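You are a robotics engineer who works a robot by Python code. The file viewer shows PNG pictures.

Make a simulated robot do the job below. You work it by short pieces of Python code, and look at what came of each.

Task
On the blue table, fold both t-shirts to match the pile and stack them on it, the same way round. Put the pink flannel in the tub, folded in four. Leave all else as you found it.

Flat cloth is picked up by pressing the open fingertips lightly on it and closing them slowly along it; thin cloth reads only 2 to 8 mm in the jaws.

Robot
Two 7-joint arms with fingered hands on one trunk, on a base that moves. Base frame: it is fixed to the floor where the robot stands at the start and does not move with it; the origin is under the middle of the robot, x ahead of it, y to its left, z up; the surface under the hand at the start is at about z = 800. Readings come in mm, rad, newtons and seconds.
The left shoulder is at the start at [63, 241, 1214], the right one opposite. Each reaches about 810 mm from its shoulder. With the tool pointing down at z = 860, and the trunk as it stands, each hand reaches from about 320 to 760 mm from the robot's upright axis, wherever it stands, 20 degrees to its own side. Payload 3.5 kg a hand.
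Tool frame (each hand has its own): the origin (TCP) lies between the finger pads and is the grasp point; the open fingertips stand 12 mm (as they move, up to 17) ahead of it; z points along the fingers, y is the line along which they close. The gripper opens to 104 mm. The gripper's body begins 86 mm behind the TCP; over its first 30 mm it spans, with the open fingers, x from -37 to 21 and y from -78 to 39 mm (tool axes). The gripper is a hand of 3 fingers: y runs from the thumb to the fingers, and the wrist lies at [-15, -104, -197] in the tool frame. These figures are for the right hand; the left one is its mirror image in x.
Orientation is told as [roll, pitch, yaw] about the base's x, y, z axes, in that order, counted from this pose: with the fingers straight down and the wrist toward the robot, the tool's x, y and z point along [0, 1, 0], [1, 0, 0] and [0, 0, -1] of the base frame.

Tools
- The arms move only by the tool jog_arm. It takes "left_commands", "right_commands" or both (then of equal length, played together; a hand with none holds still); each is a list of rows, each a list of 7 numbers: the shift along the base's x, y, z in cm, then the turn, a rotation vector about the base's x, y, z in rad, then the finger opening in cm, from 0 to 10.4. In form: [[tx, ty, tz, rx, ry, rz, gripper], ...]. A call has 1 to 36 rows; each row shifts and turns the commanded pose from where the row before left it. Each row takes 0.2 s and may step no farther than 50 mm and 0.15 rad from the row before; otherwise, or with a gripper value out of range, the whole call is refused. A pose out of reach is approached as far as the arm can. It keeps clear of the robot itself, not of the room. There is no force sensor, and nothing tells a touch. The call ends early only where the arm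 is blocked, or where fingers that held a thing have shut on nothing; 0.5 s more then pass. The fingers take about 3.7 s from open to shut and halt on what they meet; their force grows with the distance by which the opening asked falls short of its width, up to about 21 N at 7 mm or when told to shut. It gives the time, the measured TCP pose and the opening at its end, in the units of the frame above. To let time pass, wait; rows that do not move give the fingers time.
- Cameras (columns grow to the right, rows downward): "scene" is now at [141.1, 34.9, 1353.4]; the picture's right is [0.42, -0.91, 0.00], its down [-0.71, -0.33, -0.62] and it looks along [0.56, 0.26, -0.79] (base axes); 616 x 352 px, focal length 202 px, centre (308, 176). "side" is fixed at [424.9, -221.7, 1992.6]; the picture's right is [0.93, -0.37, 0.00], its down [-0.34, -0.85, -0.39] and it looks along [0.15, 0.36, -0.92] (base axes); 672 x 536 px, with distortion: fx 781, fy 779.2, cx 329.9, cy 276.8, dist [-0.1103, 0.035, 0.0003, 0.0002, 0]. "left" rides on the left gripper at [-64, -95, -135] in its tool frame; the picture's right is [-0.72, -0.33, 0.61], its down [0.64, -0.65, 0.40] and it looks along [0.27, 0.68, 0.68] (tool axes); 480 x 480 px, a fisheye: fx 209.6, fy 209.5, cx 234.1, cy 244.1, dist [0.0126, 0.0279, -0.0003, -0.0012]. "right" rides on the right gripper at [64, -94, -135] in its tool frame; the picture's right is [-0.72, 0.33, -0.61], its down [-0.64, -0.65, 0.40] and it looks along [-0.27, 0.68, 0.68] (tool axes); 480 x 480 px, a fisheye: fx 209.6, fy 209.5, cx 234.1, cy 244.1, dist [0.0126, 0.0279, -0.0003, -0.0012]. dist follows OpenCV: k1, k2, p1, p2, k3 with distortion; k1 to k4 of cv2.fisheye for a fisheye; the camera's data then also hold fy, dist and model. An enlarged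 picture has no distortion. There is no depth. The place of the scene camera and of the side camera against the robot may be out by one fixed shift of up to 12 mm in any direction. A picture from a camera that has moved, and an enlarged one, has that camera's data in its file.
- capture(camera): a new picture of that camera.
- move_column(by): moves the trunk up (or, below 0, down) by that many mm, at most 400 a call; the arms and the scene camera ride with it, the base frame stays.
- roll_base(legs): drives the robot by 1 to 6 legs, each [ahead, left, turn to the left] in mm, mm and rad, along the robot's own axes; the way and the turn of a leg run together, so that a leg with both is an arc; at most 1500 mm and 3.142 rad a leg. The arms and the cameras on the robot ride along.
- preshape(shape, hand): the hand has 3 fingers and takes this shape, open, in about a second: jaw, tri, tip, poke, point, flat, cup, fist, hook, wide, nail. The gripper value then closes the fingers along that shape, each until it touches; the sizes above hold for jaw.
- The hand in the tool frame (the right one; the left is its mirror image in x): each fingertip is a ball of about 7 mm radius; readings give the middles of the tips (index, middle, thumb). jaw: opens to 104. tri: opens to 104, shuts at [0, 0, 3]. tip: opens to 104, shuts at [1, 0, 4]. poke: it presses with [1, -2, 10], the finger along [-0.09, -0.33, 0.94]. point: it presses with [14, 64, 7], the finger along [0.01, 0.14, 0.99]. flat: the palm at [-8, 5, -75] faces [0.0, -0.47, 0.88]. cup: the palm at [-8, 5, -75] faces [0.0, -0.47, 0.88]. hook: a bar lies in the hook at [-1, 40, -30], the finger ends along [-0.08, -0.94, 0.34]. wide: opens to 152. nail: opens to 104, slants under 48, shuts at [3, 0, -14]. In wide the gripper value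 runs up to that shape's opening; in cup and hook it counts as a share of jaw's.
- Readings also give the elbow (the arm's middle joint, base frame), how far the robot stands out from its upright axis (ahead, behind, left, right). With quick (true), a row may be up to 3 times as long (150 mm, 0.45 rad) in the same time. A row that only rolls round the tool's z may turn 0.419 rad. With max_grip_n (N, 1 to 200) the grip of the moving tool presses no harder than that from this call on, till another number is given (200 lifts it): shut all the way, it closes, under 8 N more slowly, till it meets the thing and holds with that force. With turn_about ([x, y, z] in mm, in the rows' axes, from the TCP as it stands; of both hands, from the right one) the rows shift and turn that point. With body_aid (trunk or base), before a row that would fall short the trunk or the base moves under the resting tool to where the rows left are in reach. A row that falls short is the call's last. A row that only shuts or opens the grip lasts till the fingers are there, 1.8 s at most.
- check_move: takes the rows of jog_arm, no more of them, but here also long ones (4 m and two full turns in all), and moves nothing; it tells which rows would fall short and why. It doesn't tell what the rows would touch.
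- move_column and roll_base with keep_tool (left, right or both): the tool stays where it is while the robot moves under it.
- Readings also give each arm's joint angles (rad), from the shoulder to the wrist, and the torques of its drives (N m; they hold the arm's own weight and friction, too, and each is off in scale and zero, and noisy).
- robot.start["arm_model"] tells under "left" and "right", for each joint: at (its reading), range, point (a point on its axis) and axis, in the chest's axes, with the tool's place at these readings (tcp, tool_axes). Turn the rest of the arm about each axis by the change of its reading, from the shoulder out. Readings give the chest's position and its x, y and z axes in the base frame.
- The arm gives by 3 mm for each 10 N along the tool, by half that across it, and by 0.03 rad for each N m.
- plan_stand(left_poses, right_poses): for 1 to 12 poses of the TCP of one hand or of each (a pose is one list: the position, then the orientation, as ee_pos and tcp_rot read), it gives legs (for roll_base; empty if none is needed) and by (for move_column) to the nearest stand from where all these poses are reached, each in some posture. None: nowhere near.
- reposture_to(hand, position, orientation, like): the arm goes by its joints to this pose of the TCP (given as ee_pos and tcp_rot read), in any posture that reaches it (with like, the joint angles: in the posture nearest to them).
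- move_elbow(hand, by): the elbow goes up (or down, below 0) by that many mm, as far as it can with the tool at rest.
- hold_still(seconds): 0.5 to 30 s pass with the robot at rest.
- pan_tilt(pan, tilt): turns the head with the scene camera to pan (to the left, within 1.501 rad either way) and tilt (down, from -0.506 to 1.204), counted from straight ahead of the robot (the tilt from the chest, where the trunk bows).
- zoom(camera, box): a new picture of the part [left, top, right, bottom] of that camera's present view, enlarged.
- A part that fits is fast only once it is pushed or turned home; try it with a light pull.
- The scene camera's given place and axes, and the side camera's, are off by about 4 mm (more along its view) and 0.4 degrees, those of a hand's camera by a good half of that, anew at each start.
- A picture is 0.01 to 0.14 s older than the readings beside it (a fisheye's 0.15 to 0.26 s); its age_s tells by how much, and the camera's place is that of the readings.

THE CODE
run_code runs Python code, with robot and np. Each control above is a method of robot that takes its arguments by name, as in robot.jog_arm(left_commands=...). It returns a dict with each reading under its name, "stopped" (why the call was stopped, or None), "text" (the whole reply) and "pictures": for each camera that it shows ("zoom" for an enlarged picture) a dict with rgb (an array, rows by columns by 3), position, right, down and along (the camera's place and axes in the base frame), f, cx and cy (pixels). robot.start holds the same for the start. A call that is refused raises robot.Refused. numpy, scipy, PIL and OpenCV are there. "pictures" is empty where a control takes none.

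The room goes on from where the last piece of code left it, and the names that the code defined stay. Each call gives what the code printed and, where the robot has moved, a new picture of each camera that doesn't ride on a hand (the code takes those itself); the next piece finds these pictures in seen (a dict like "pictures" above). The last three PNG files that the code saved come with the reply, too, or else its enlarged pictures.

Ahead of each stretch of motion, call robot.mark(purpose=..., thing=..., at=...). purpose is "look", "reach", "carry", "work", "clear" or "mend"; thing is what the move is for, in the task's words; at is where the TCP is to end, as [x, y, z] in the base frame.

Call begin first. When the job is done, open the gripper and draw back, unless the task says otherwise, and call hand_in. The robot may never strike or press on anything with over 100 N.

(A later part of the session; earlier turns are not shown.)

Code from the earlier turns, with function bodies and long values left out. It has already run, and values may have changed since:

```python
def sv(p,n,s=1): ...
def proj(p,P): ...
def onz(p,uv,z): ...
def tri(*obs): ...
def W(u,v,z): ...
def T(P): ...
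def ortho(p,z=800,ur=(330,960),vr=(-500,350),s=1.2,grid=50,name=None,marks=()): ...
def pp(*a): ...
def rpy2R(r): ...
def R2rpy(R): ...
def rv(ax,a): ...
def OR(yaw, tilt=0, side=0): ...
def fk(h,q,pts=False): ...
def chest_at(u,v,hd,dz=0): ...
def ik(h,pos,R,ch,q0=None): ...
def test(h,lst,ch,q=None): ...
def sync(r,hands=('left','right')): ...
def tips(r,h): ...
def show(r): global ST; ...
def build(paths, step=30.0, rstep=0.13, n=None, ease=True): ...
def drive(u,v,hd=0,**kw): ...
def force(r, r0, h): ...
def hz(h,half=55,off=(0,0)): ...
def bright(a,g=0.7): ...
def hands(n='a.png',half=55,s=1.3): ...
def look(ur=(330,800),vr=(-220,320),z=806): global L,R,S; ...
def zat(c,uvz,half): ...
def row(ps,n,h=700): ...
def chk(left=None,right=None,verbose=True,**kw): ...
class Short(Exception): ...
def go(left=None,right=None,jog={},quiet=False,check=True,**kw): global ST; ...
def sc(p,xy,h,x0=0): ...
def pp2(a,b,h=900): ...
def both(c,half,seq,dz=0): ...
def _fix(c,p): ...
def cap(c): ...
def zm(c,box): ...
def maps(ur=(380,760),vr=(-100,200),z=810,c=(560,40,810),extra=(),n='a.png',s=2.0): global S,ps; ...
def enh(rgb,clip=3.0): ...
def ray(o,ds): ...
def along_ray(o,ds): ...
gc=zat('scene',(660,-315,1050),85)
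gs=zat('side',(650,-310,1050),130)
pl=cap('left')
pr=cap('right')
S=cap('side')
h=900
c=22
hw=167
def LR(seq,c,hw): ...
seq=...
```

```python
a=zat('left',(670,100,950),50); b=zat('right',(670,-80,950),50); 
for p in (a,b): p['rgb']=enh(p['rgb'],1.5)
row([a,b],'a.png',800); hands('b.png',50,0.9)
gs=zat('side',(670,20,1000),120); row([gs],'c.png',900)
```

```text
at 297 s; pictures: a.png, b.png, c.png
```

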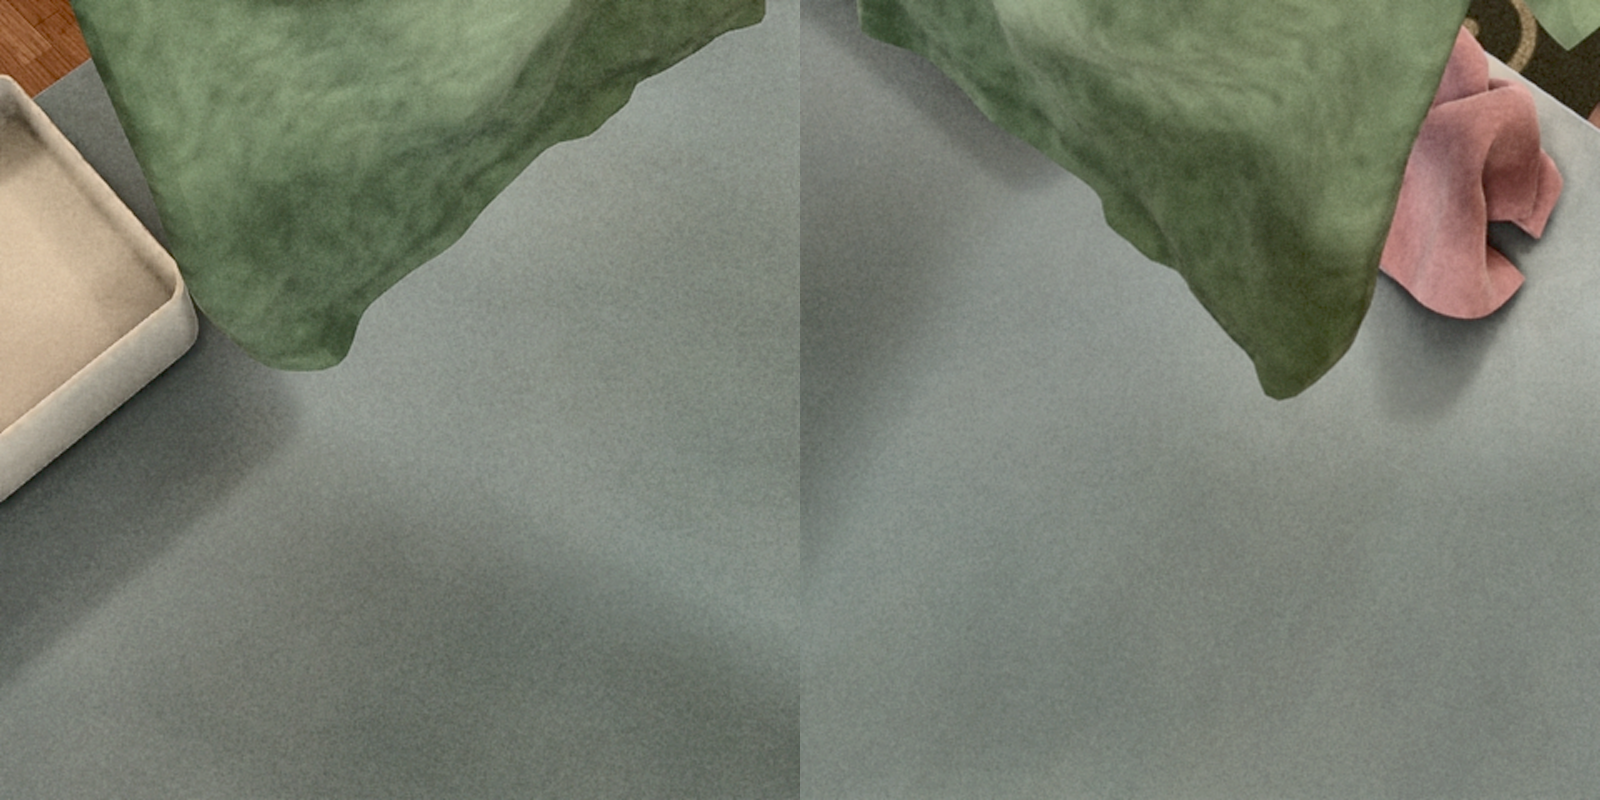

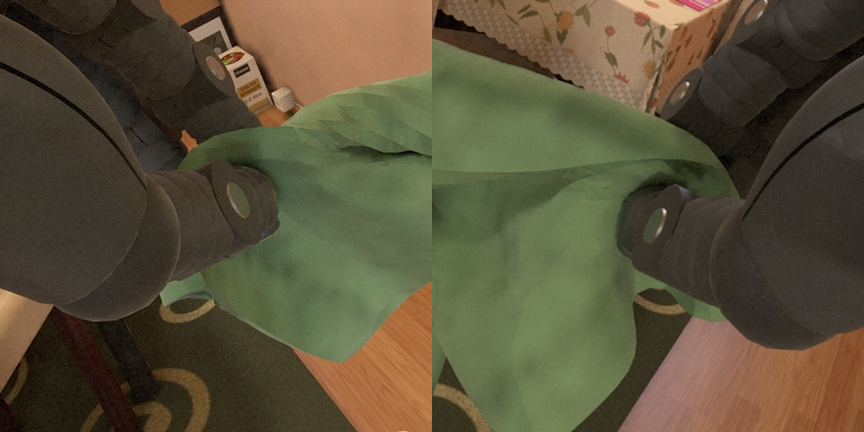

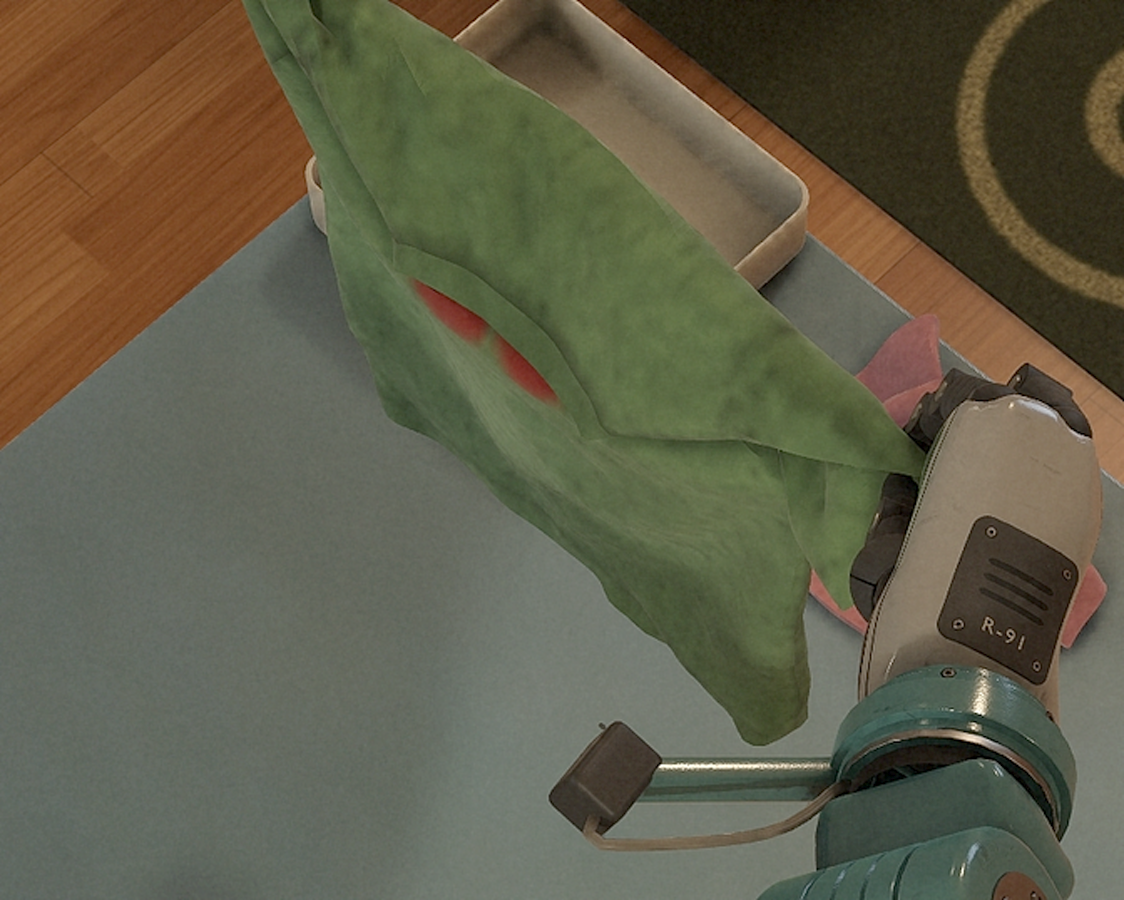

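```python
robot.mark(purpose='carry',thing='green t-shirt',at=W(485,22,888).tolist())
hw=165
seq=[(705,1140,10,32,22),(724,1078,10,35,20),(690,1030,10,35,18),(620,975,10,35,16)]
go(*LR(seq,c,hw),step=22)
gc=zat('scene',(640,20,900),80); gs=zat('side',(670,20,900),120)
row([gc],'a.png',800); row([cap('left'),cap('right')],'b.png',900)
```

```text
t 300.1 stopped: None
  left uvz [620.  184.7 975.3] cmd [620. 187. 975.] dR 0.002 grip 4.8 q [ 1.53  1.12 -1.97  2.29 -0.37 -0.81  2.03]
      tips [[627.5, 176.3, 978.2], [630.8, 192.5, 974.3], [616.0, 183.6, 971.9]] tq [10.06, 1.49, 5.11, 1.09, -0.54, -0.19, -0.04]
  right uvz [ 620.3 -144.7  974.3] cmd [ 620. -143.  975.] dR 0.003 grip 7.5 q [ 0.76  1.12 -1.1   2.28 -0.16 -0.7   1.55]
      tips [[627.0, -137.5, 978.8], [632.6, -151.8, 974.5], [616.8, -143.8, 970.8]] tq [8.17, 5.88, 5.09, 3.07, -0.43, 0.29, -0.09]
at 300 s; pictures: scene, side, a.png, b.png
```

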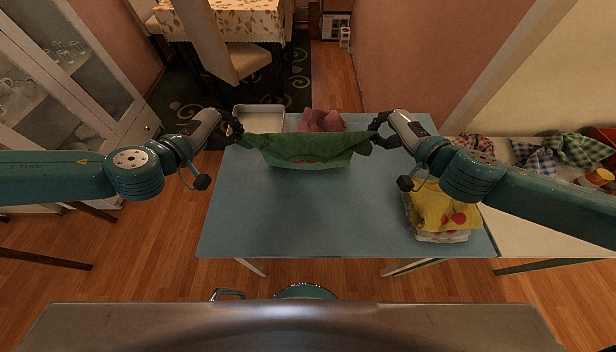

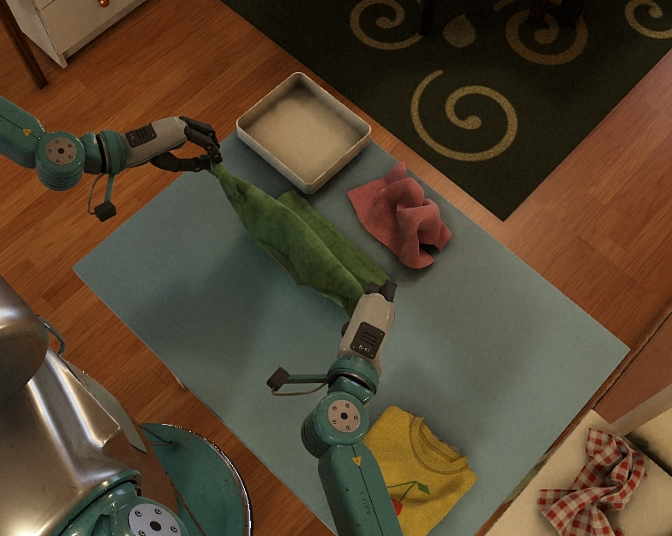

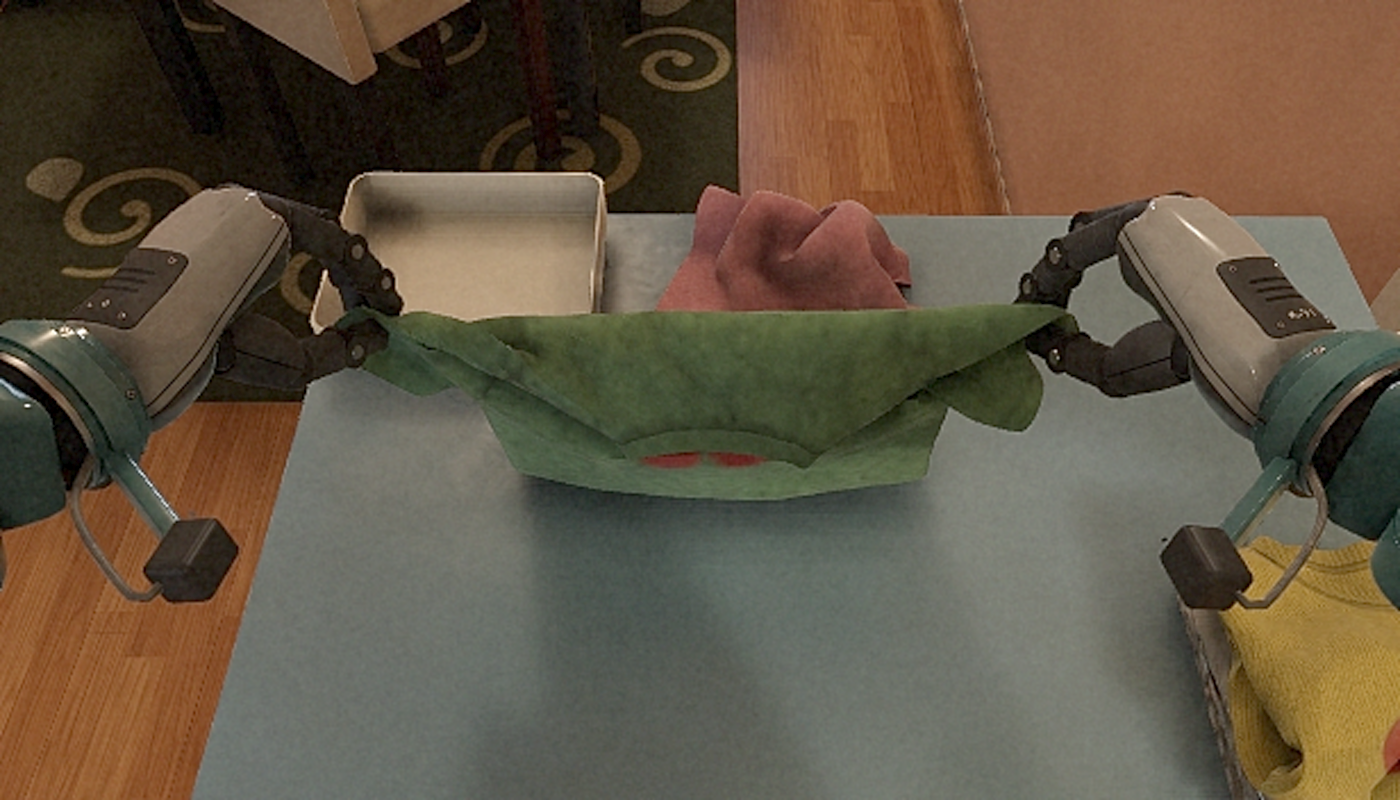

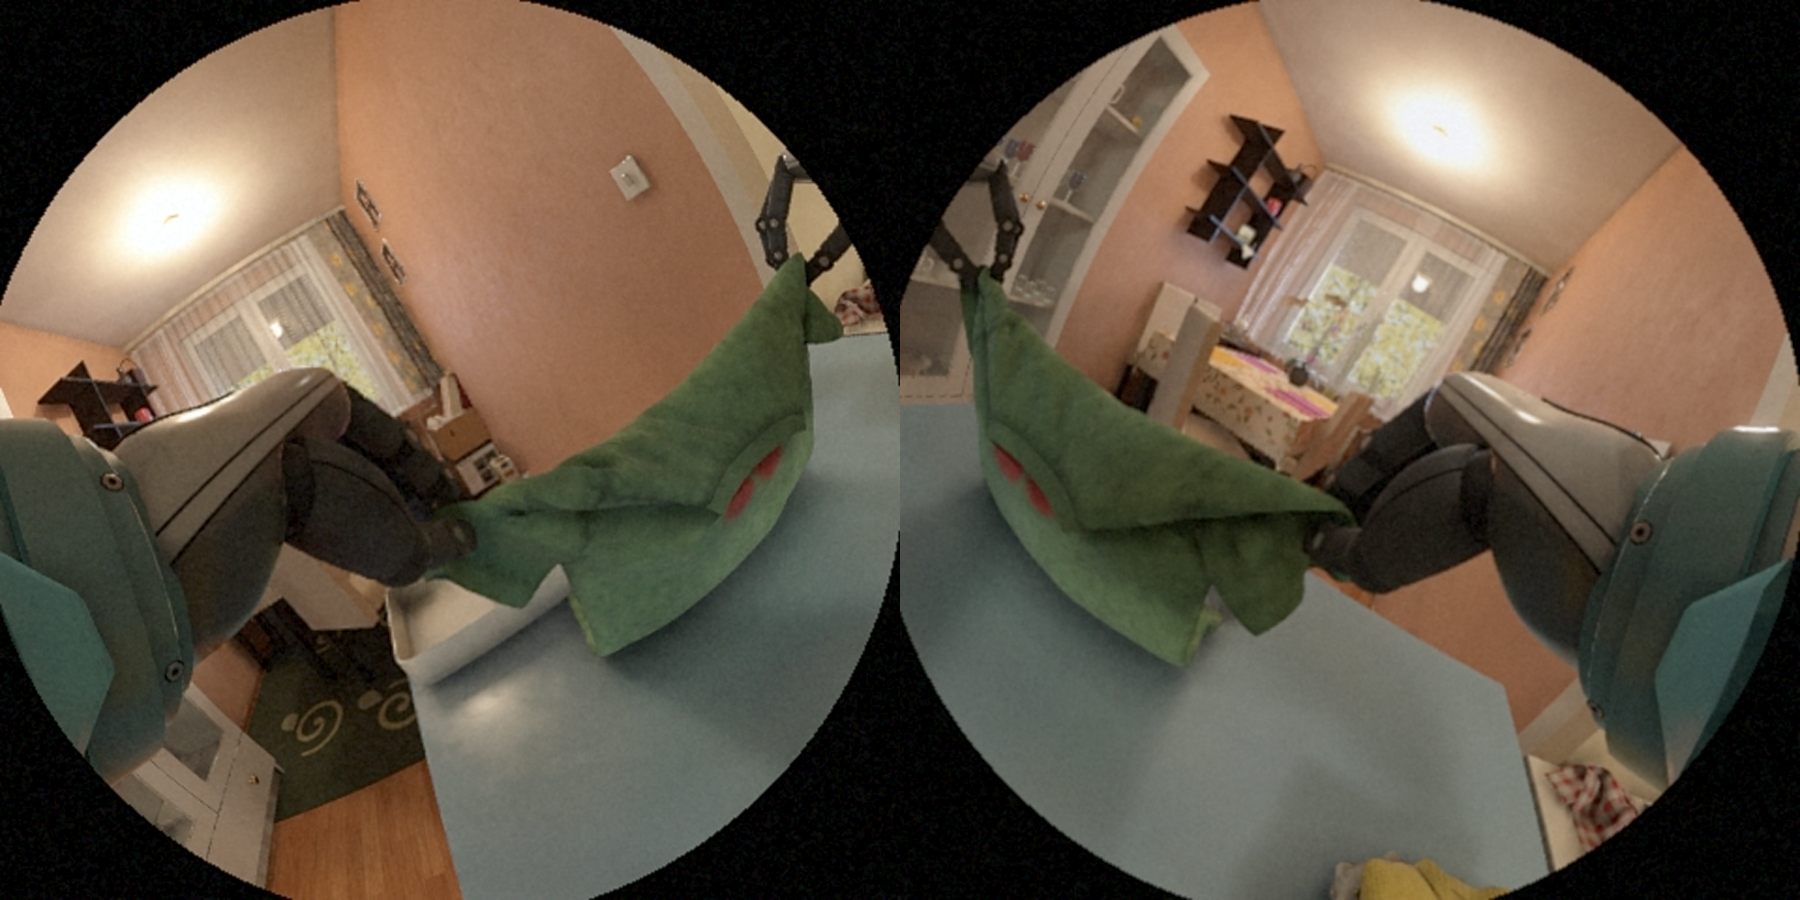

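```python
seq=[(545,925,12,33,14),(478,888,15,28,12)]
go(*LR(seq,c,hw),step=22)
gc=zat('scene',(580,20,850),90); gs=zat('side',(580,20,850),150)
row([gc],'a.png',800); row([cap('left'),cap('right')],'b.png',900); row([gs],'c.png',800)
```

```text
t 302.9 stopped: None
  left uvz [477.6 184.6 888.4] cmd [478. 187. 888.] dR 0.002 grip 4.8 q [ 1.2   1.2  -2.14  2.49 -0.73 -1.02  1.99]
      tips [[484.8, 175.6, 889.8], [488.6, 191.9, 886.9], [472.6, 183.7, 884.7]] tq [5.66, 2.55, 2.8, 3.03, -0.8, -0.2, 0.05]
  right uvz [ 477.5 -145.1  887.5] cmd [ 478. -143.  888.] dR 0.006 grip 7.5 q [ 0.35  1.25 -1.22  2.48 -0.63 -0.81  1.71]
      tips [[484.3, -137.2, 890.6], [490.2, -151.6, 886.8], [473.6, -144.7, 884.4]] tq [4.17, 7.15, 2.97, 4.38, -0.45, 0.16, -0.06]
at 303 s; pictures: scene, side, a.png, b.png, c.png
```

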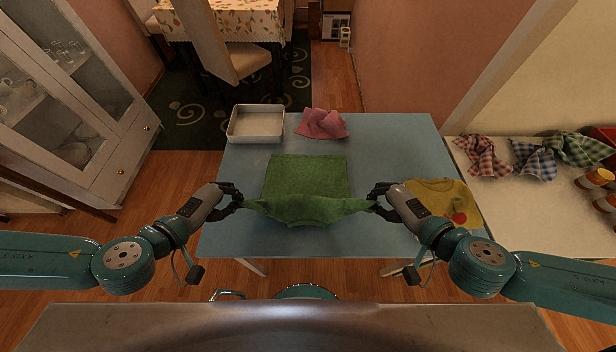

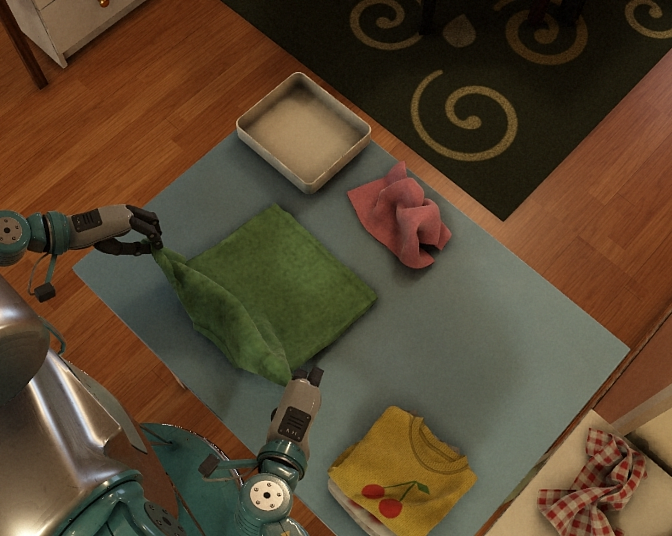

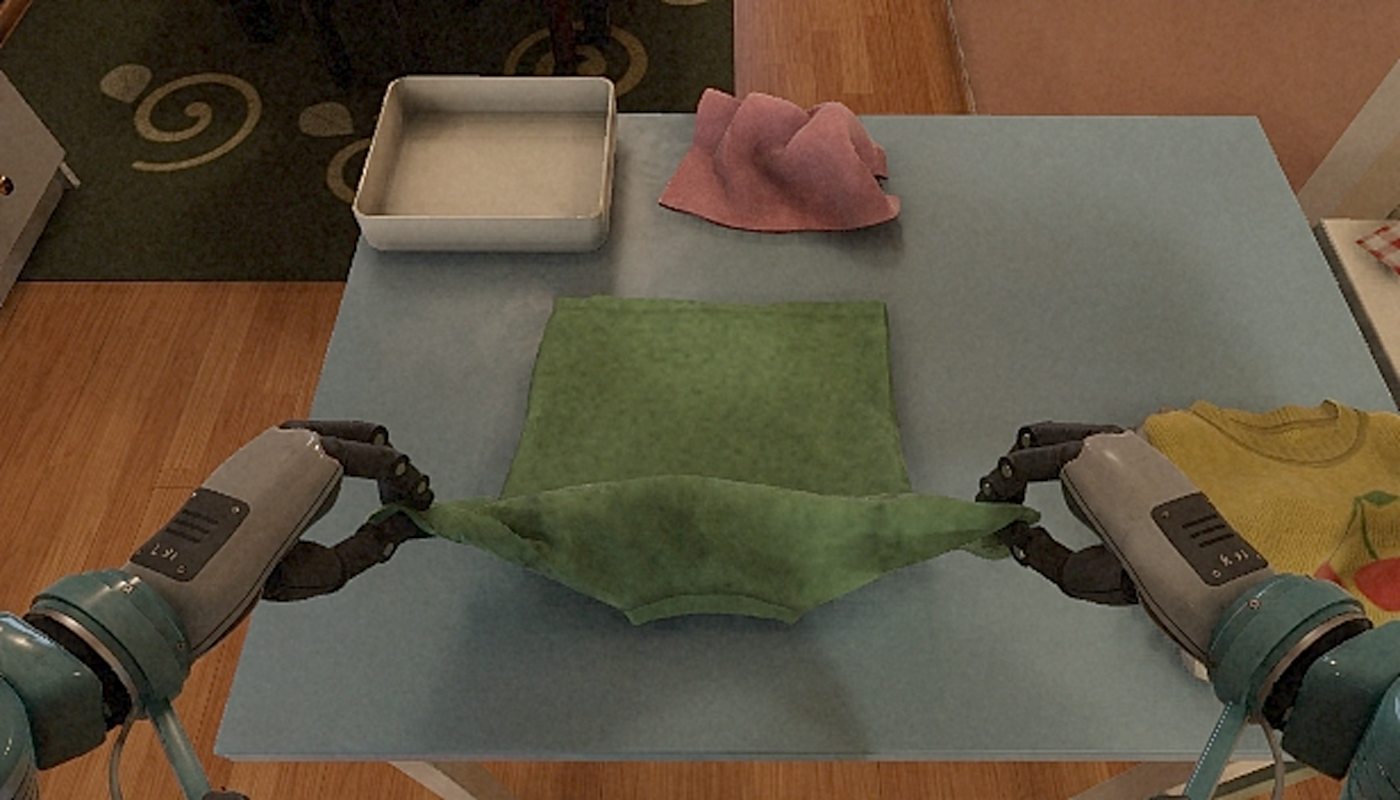

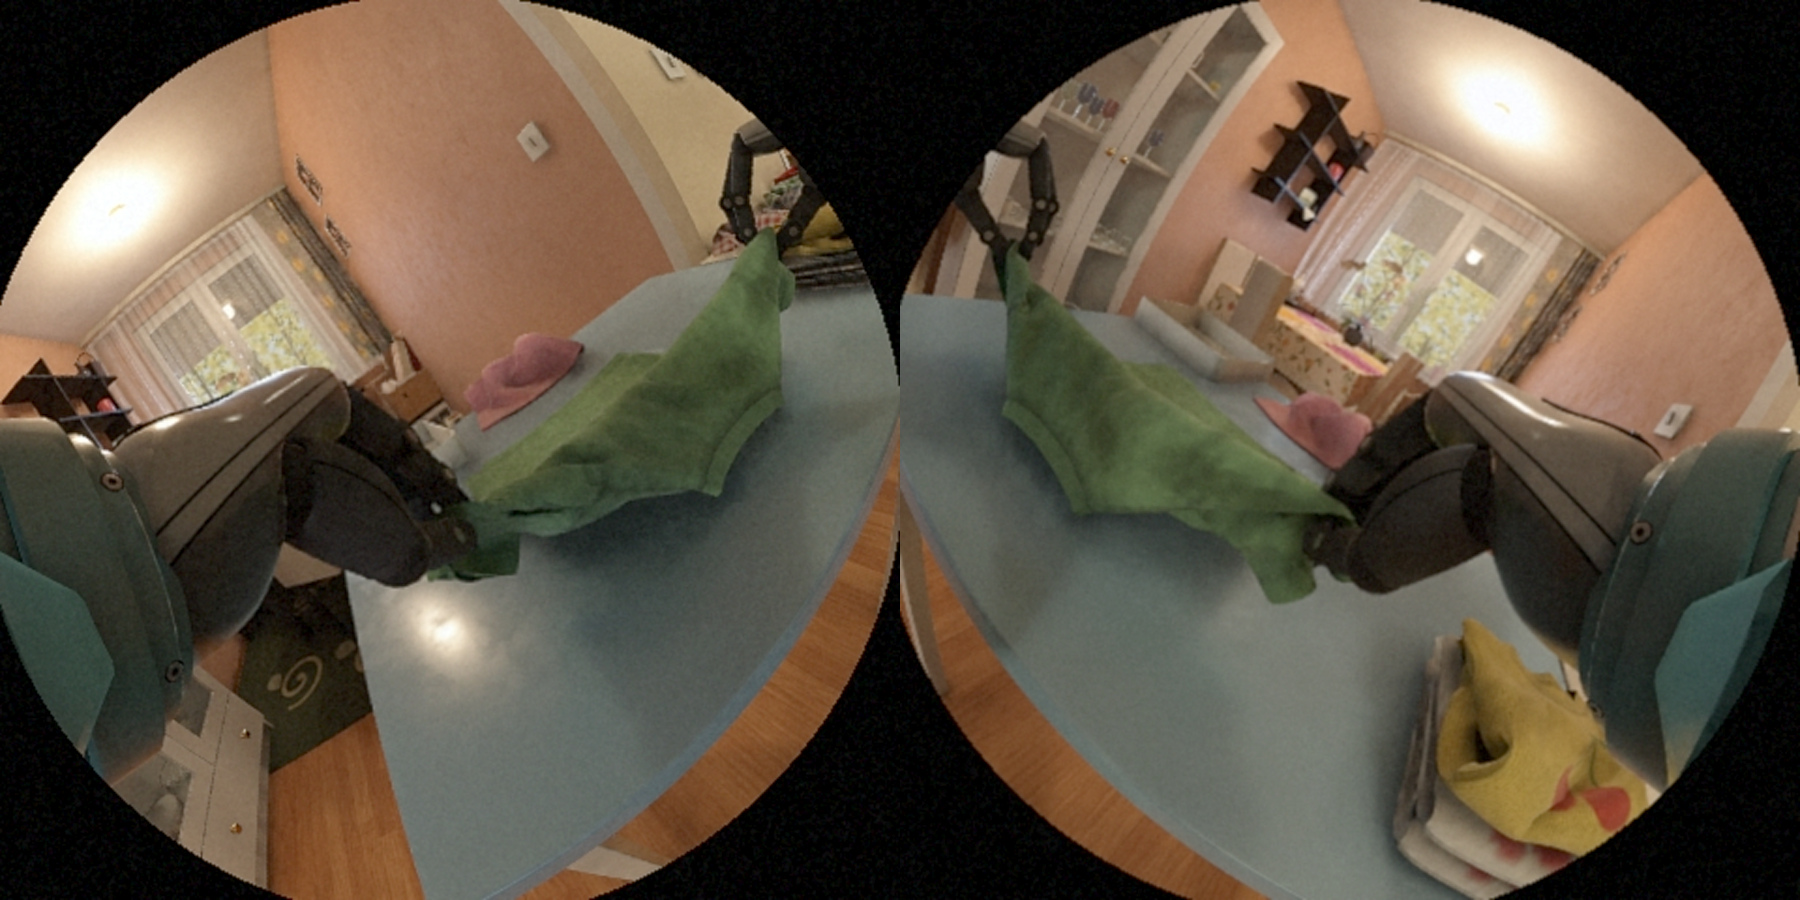

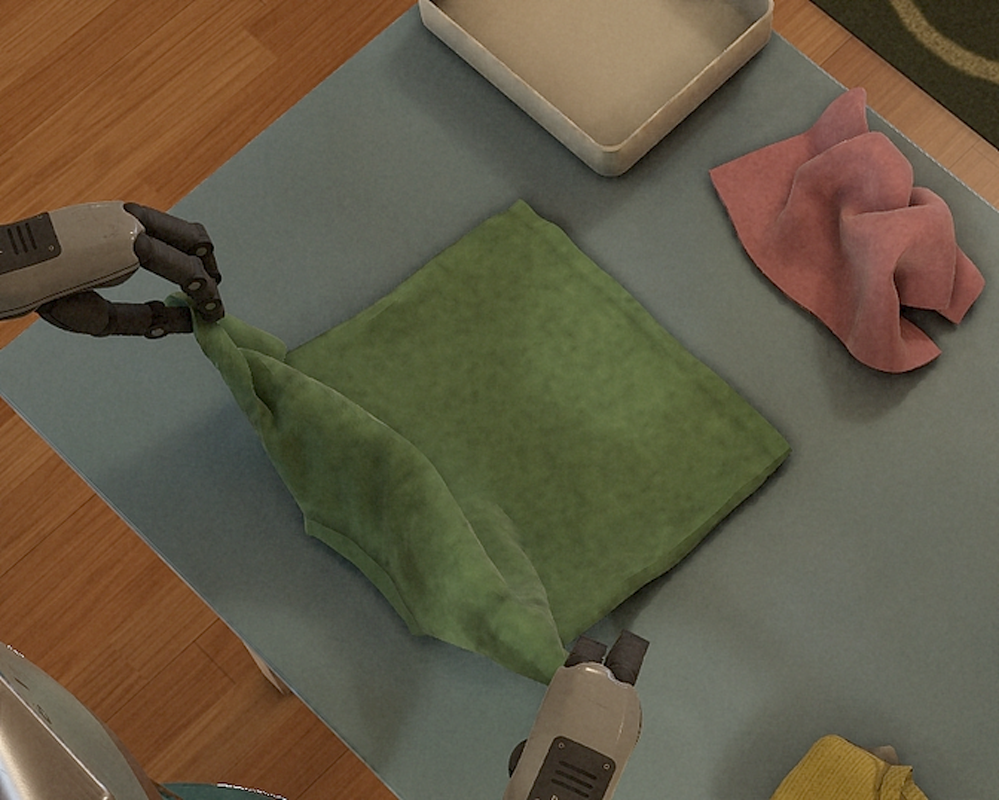

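```python
pl=cap('left');pr=cap('right')
pp2((717,495),(1003,410)); pp2((780,405),(1073,514))
for xy in ((555,298),(886,303),(503,496),(910,492)): print(T(onz(*sc(gc,xy,800),803)).round())
pp(sc(gc,(690,476),800),sc(gs,(432,460),800))
a=zat('right',(480,-330,850),75); row([a],'a.png',800)
```

```text
[446.1  61.  817. ] [1.3 1.3]
[448.1 -32.4 812.2] [1.6 1.6]
[705. 135. 803.]
[ 700. -118.  803.]
[537. 153. 803.]
[ 540. -118.  803.]
[526.9  25.9 847.6] [2.2 2.2]
at 303 s; pictures: a.png
```

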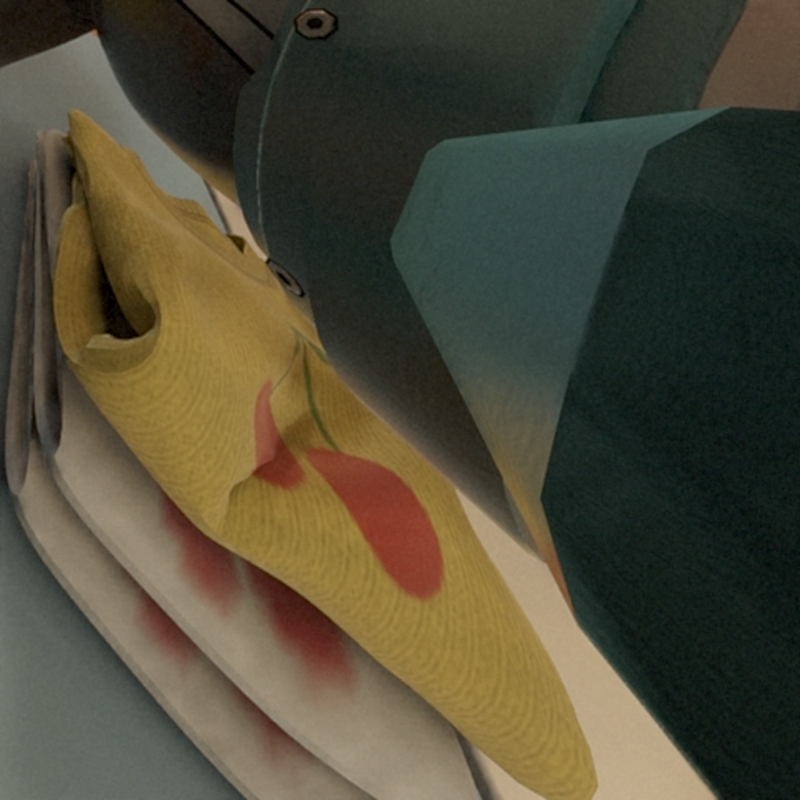

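```python
robot.mark(purpose='carry',thing='green t-shirt',at=W(452,22,818).tolist())
seq=[(472,855,18,22,10),(460,830,20,16,8),(452,818,20,12,6)]
go(*LR(seq,c,hw),step=14)
maps(ur=(340,760),vr=(-240,280),z=806,c=(540,20,810),s=1.7)
row([cap('left'),cap('right')],'b.png',900)
```

```text
t 304.9 stopped: None
  left uvz [451.5 185.  818.4] cmd [452. 187. 818.] dR 0.004 grip 4.8 q [ 1.22  1.06 -2.17  2.4  -0.38 -1.01  1.79]
      tips [[458.1, 175.8, 817.8], [462.3, 192.1, 815.5], [445.7, 184.9, 815.9]] tq [6.35, 2.34, 2.67, 3.27, -0.61, -0.07, 0.09]
  right uvz [ 452.2 -145.3  817. ] cmd [ 452. -143.  818.] dR 0.002 grip 7.5 q [ 0.46  1.14 -1.32  2.4  -0.25 -0.89  1.37]
      tips [[458.8, -136.8, 817.0], [464.8, -151.4, 814.5], [447.6, -145.5, 814.9]] tq [3.98, 5.76, 2.78, 3.99, -0.45, 0.41, 0.01]
at 305 s; pictures: scene, side, a.png, b.png
```

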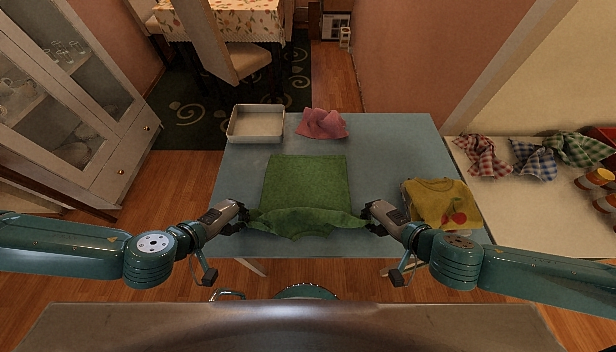

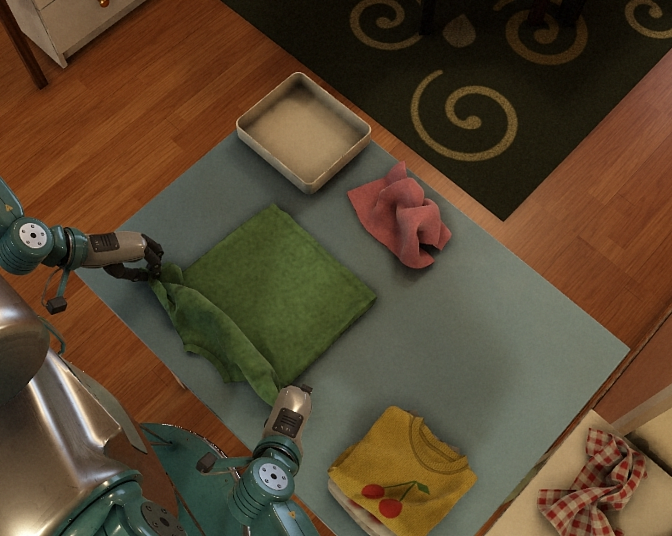

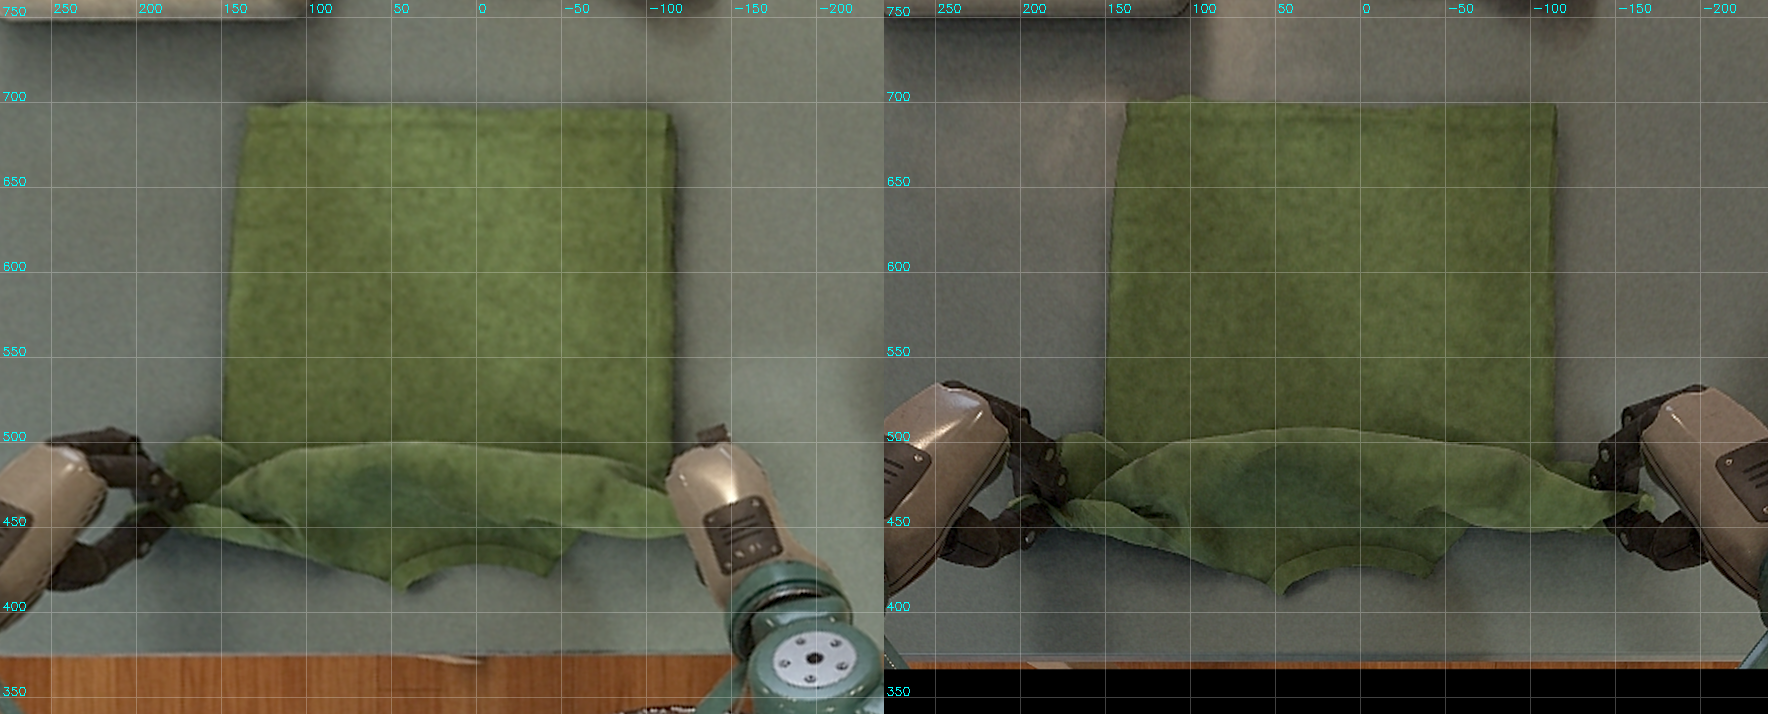

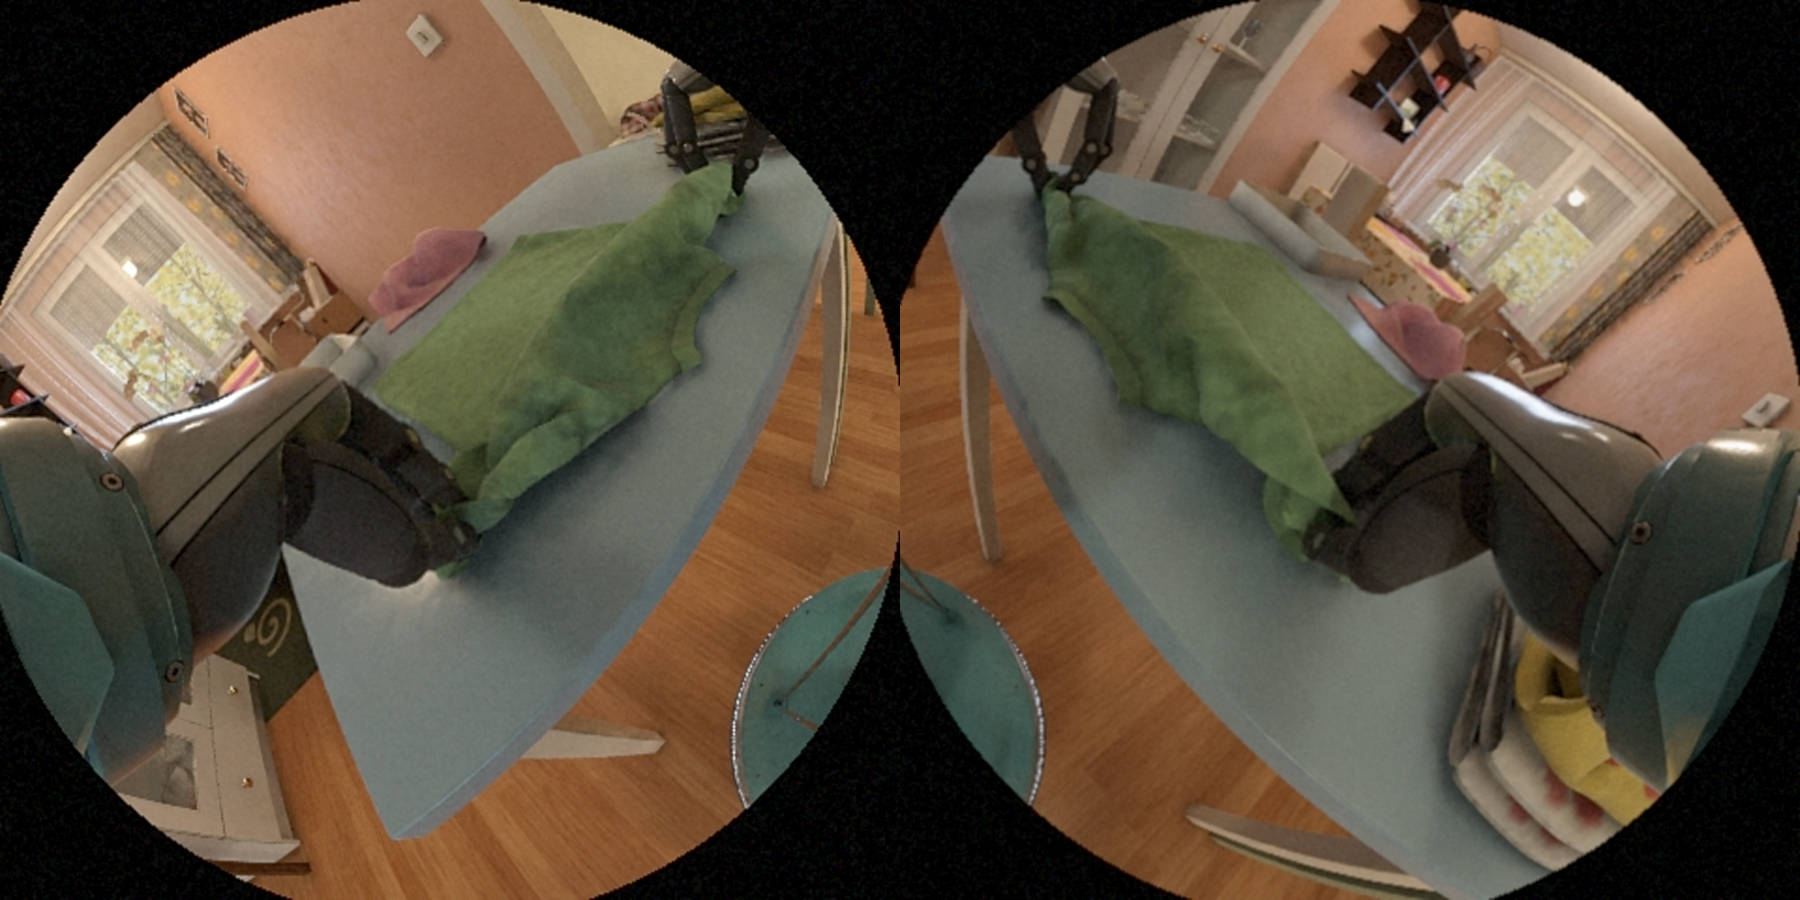

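```python
go(*LR([(438,817,22,12,5)],c,hw),n=3,ease=False,quiet=True)
robot.mark(purpose='clear',thing='green t-shirt',at=W(420,22,860).tolist())
go([((428,c+hw+4,819),OR(-25,8,-4),26)],[((428,c-hw-4,819),OR(25,8,4),26)],n=5,ease=False,quiet=True)
go([((414,c+hw+10,822),OR(-30,6,-3),28),((425,c+hw+10,880),OR(-35,4,0),40)],[((414,c-hw-10,822),OR(30,6,3),28),((425,c-hw-10,880),OR(35,4,0),40)],step=14)
maps(ur=(340,760),vr=(-240,280),z=806,c=(540,20,810),s=1.7)
row([cap('left'),cap('right')],'b.png',900)
```

```text
7 rows: left hand would fall short: row 4, 5, 6, 7 (row 4: joint 4 at its end (1 is at the shoulder); short by 9.0 mm and 0.017 rad; the last pose is in reach with the trunk moved by 50.0 mm; with body_aid the robot looks for a place from which the rows are in reach)
right hand would fall short: row 4, 5, 6, 7 (row 4: joint 4 at its end (1 is at the shoulder); short by 8.0 mm and 0.017 rad; the last pose is in reach with the trunk moved by 50.0 mm; with body_aid the robot looks for a place from which the rows are in reach)
Traceback (most recent call last):
  File "code140", line 4, in <module>
    go([((414,c+hw+10,822),OR(-30,6,-3),28),((425,c+hw+10,880),OR(-35,4,0),40)],[((414,c-hw-10,822),OR(30,6,3),28),((425,c-hw-10,880),OR(35,4,0),40)],step=14)
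    ~~^^^^^^^^^^^^^^^^^^^^^^^^^^^^^^^^^^^^^^^^^^^^^^^^^^^^^^^^^^^^^^^^^^^^^^^^^^^^^^^^^^^^^^^^^^^^^^^^^^^^^^^^^^^^^^^^^^^^^^^^^^^^^^^^^^^^^^^^^^^^^^^^^^^^^^^^
  File "code24", line 14, in go
    if check and not chk(left,right,verbose=False,**kw): raise Short('not moved')
                                                         ^^^^^^^^^^^^^^^^^^^^^^^^
Short: not moved
at 308 s; pictures: scene, side
```

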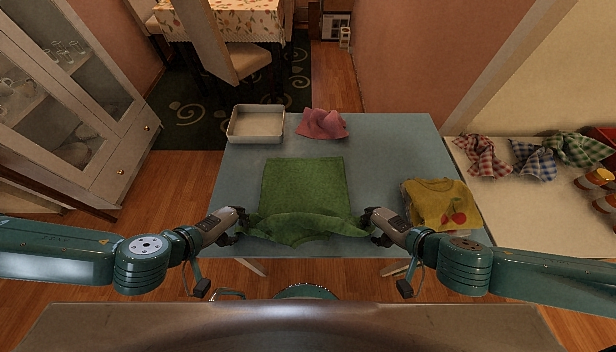

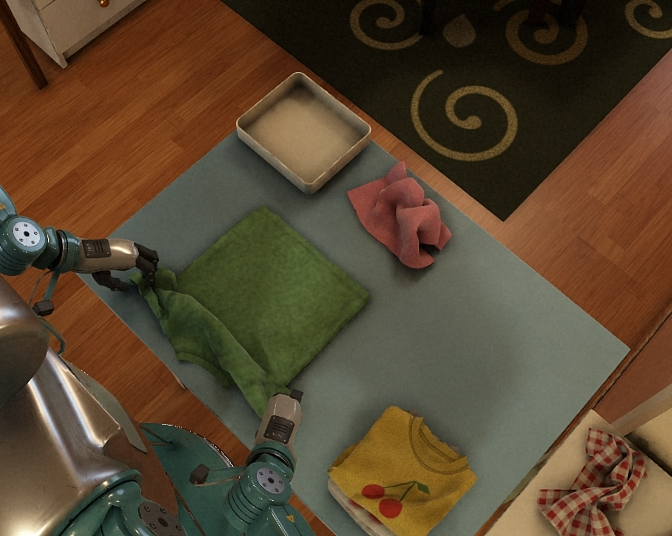

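```python
lp=[((424,c+hw+16,824),OR(-34,4,-2),28),((432,c+hw+20,850),OR(-42,0,0),34),((480,c+hw+5,900),OR(-55,0,0),50)]
rp=[((424,c-hw-16,824),OR(34,4,2),28),((432,c-hw-20,850),OR(42,0,0),34),((480,c-hw-5,900),OR(55,0,0),50)]
go(lp,rp,step=16)
maps(ur=(340,760),vr=(-240,280),z=806,c=(540,20,810),s=1.7)
row([cap('left'),cap('right')],'b.png',900)
```

```text
t 309.8 stopped: None
  left uvz [479.5 189.4 900.6] cmd [480. 192. 900.] dR 0.002 grip 48.6 q [ 1.8   1.12 -2.19  2.38  0.83 -0.61  0.61]
      tips [[492.1, 160.2, 897.1], [507.1, 169.4, 896.3], [460.7, 216.8, 898.4]] tq [8.06, -0.21, 4.69, 1.48, -0.21, 0.43, 0.08]
  right uvz [ 480.4 -149.9  899.8] cmd [ 480. -148.  900.] dR 0.002 grip 48.4 q [ 1.08  1.2  -1.39  2.38  0.96 -0.84  0.3 ]
      tips [[494.1, -120.4, 896.2], [507.7, -129.7, 895.5], [461.4, -177.1, 896.1]] tq [6.82, 3.95, 4.69, 2.36, -0.11, 0.6, 0.01]
at 310 s; pictures: scene, side, a.png, b.png
```

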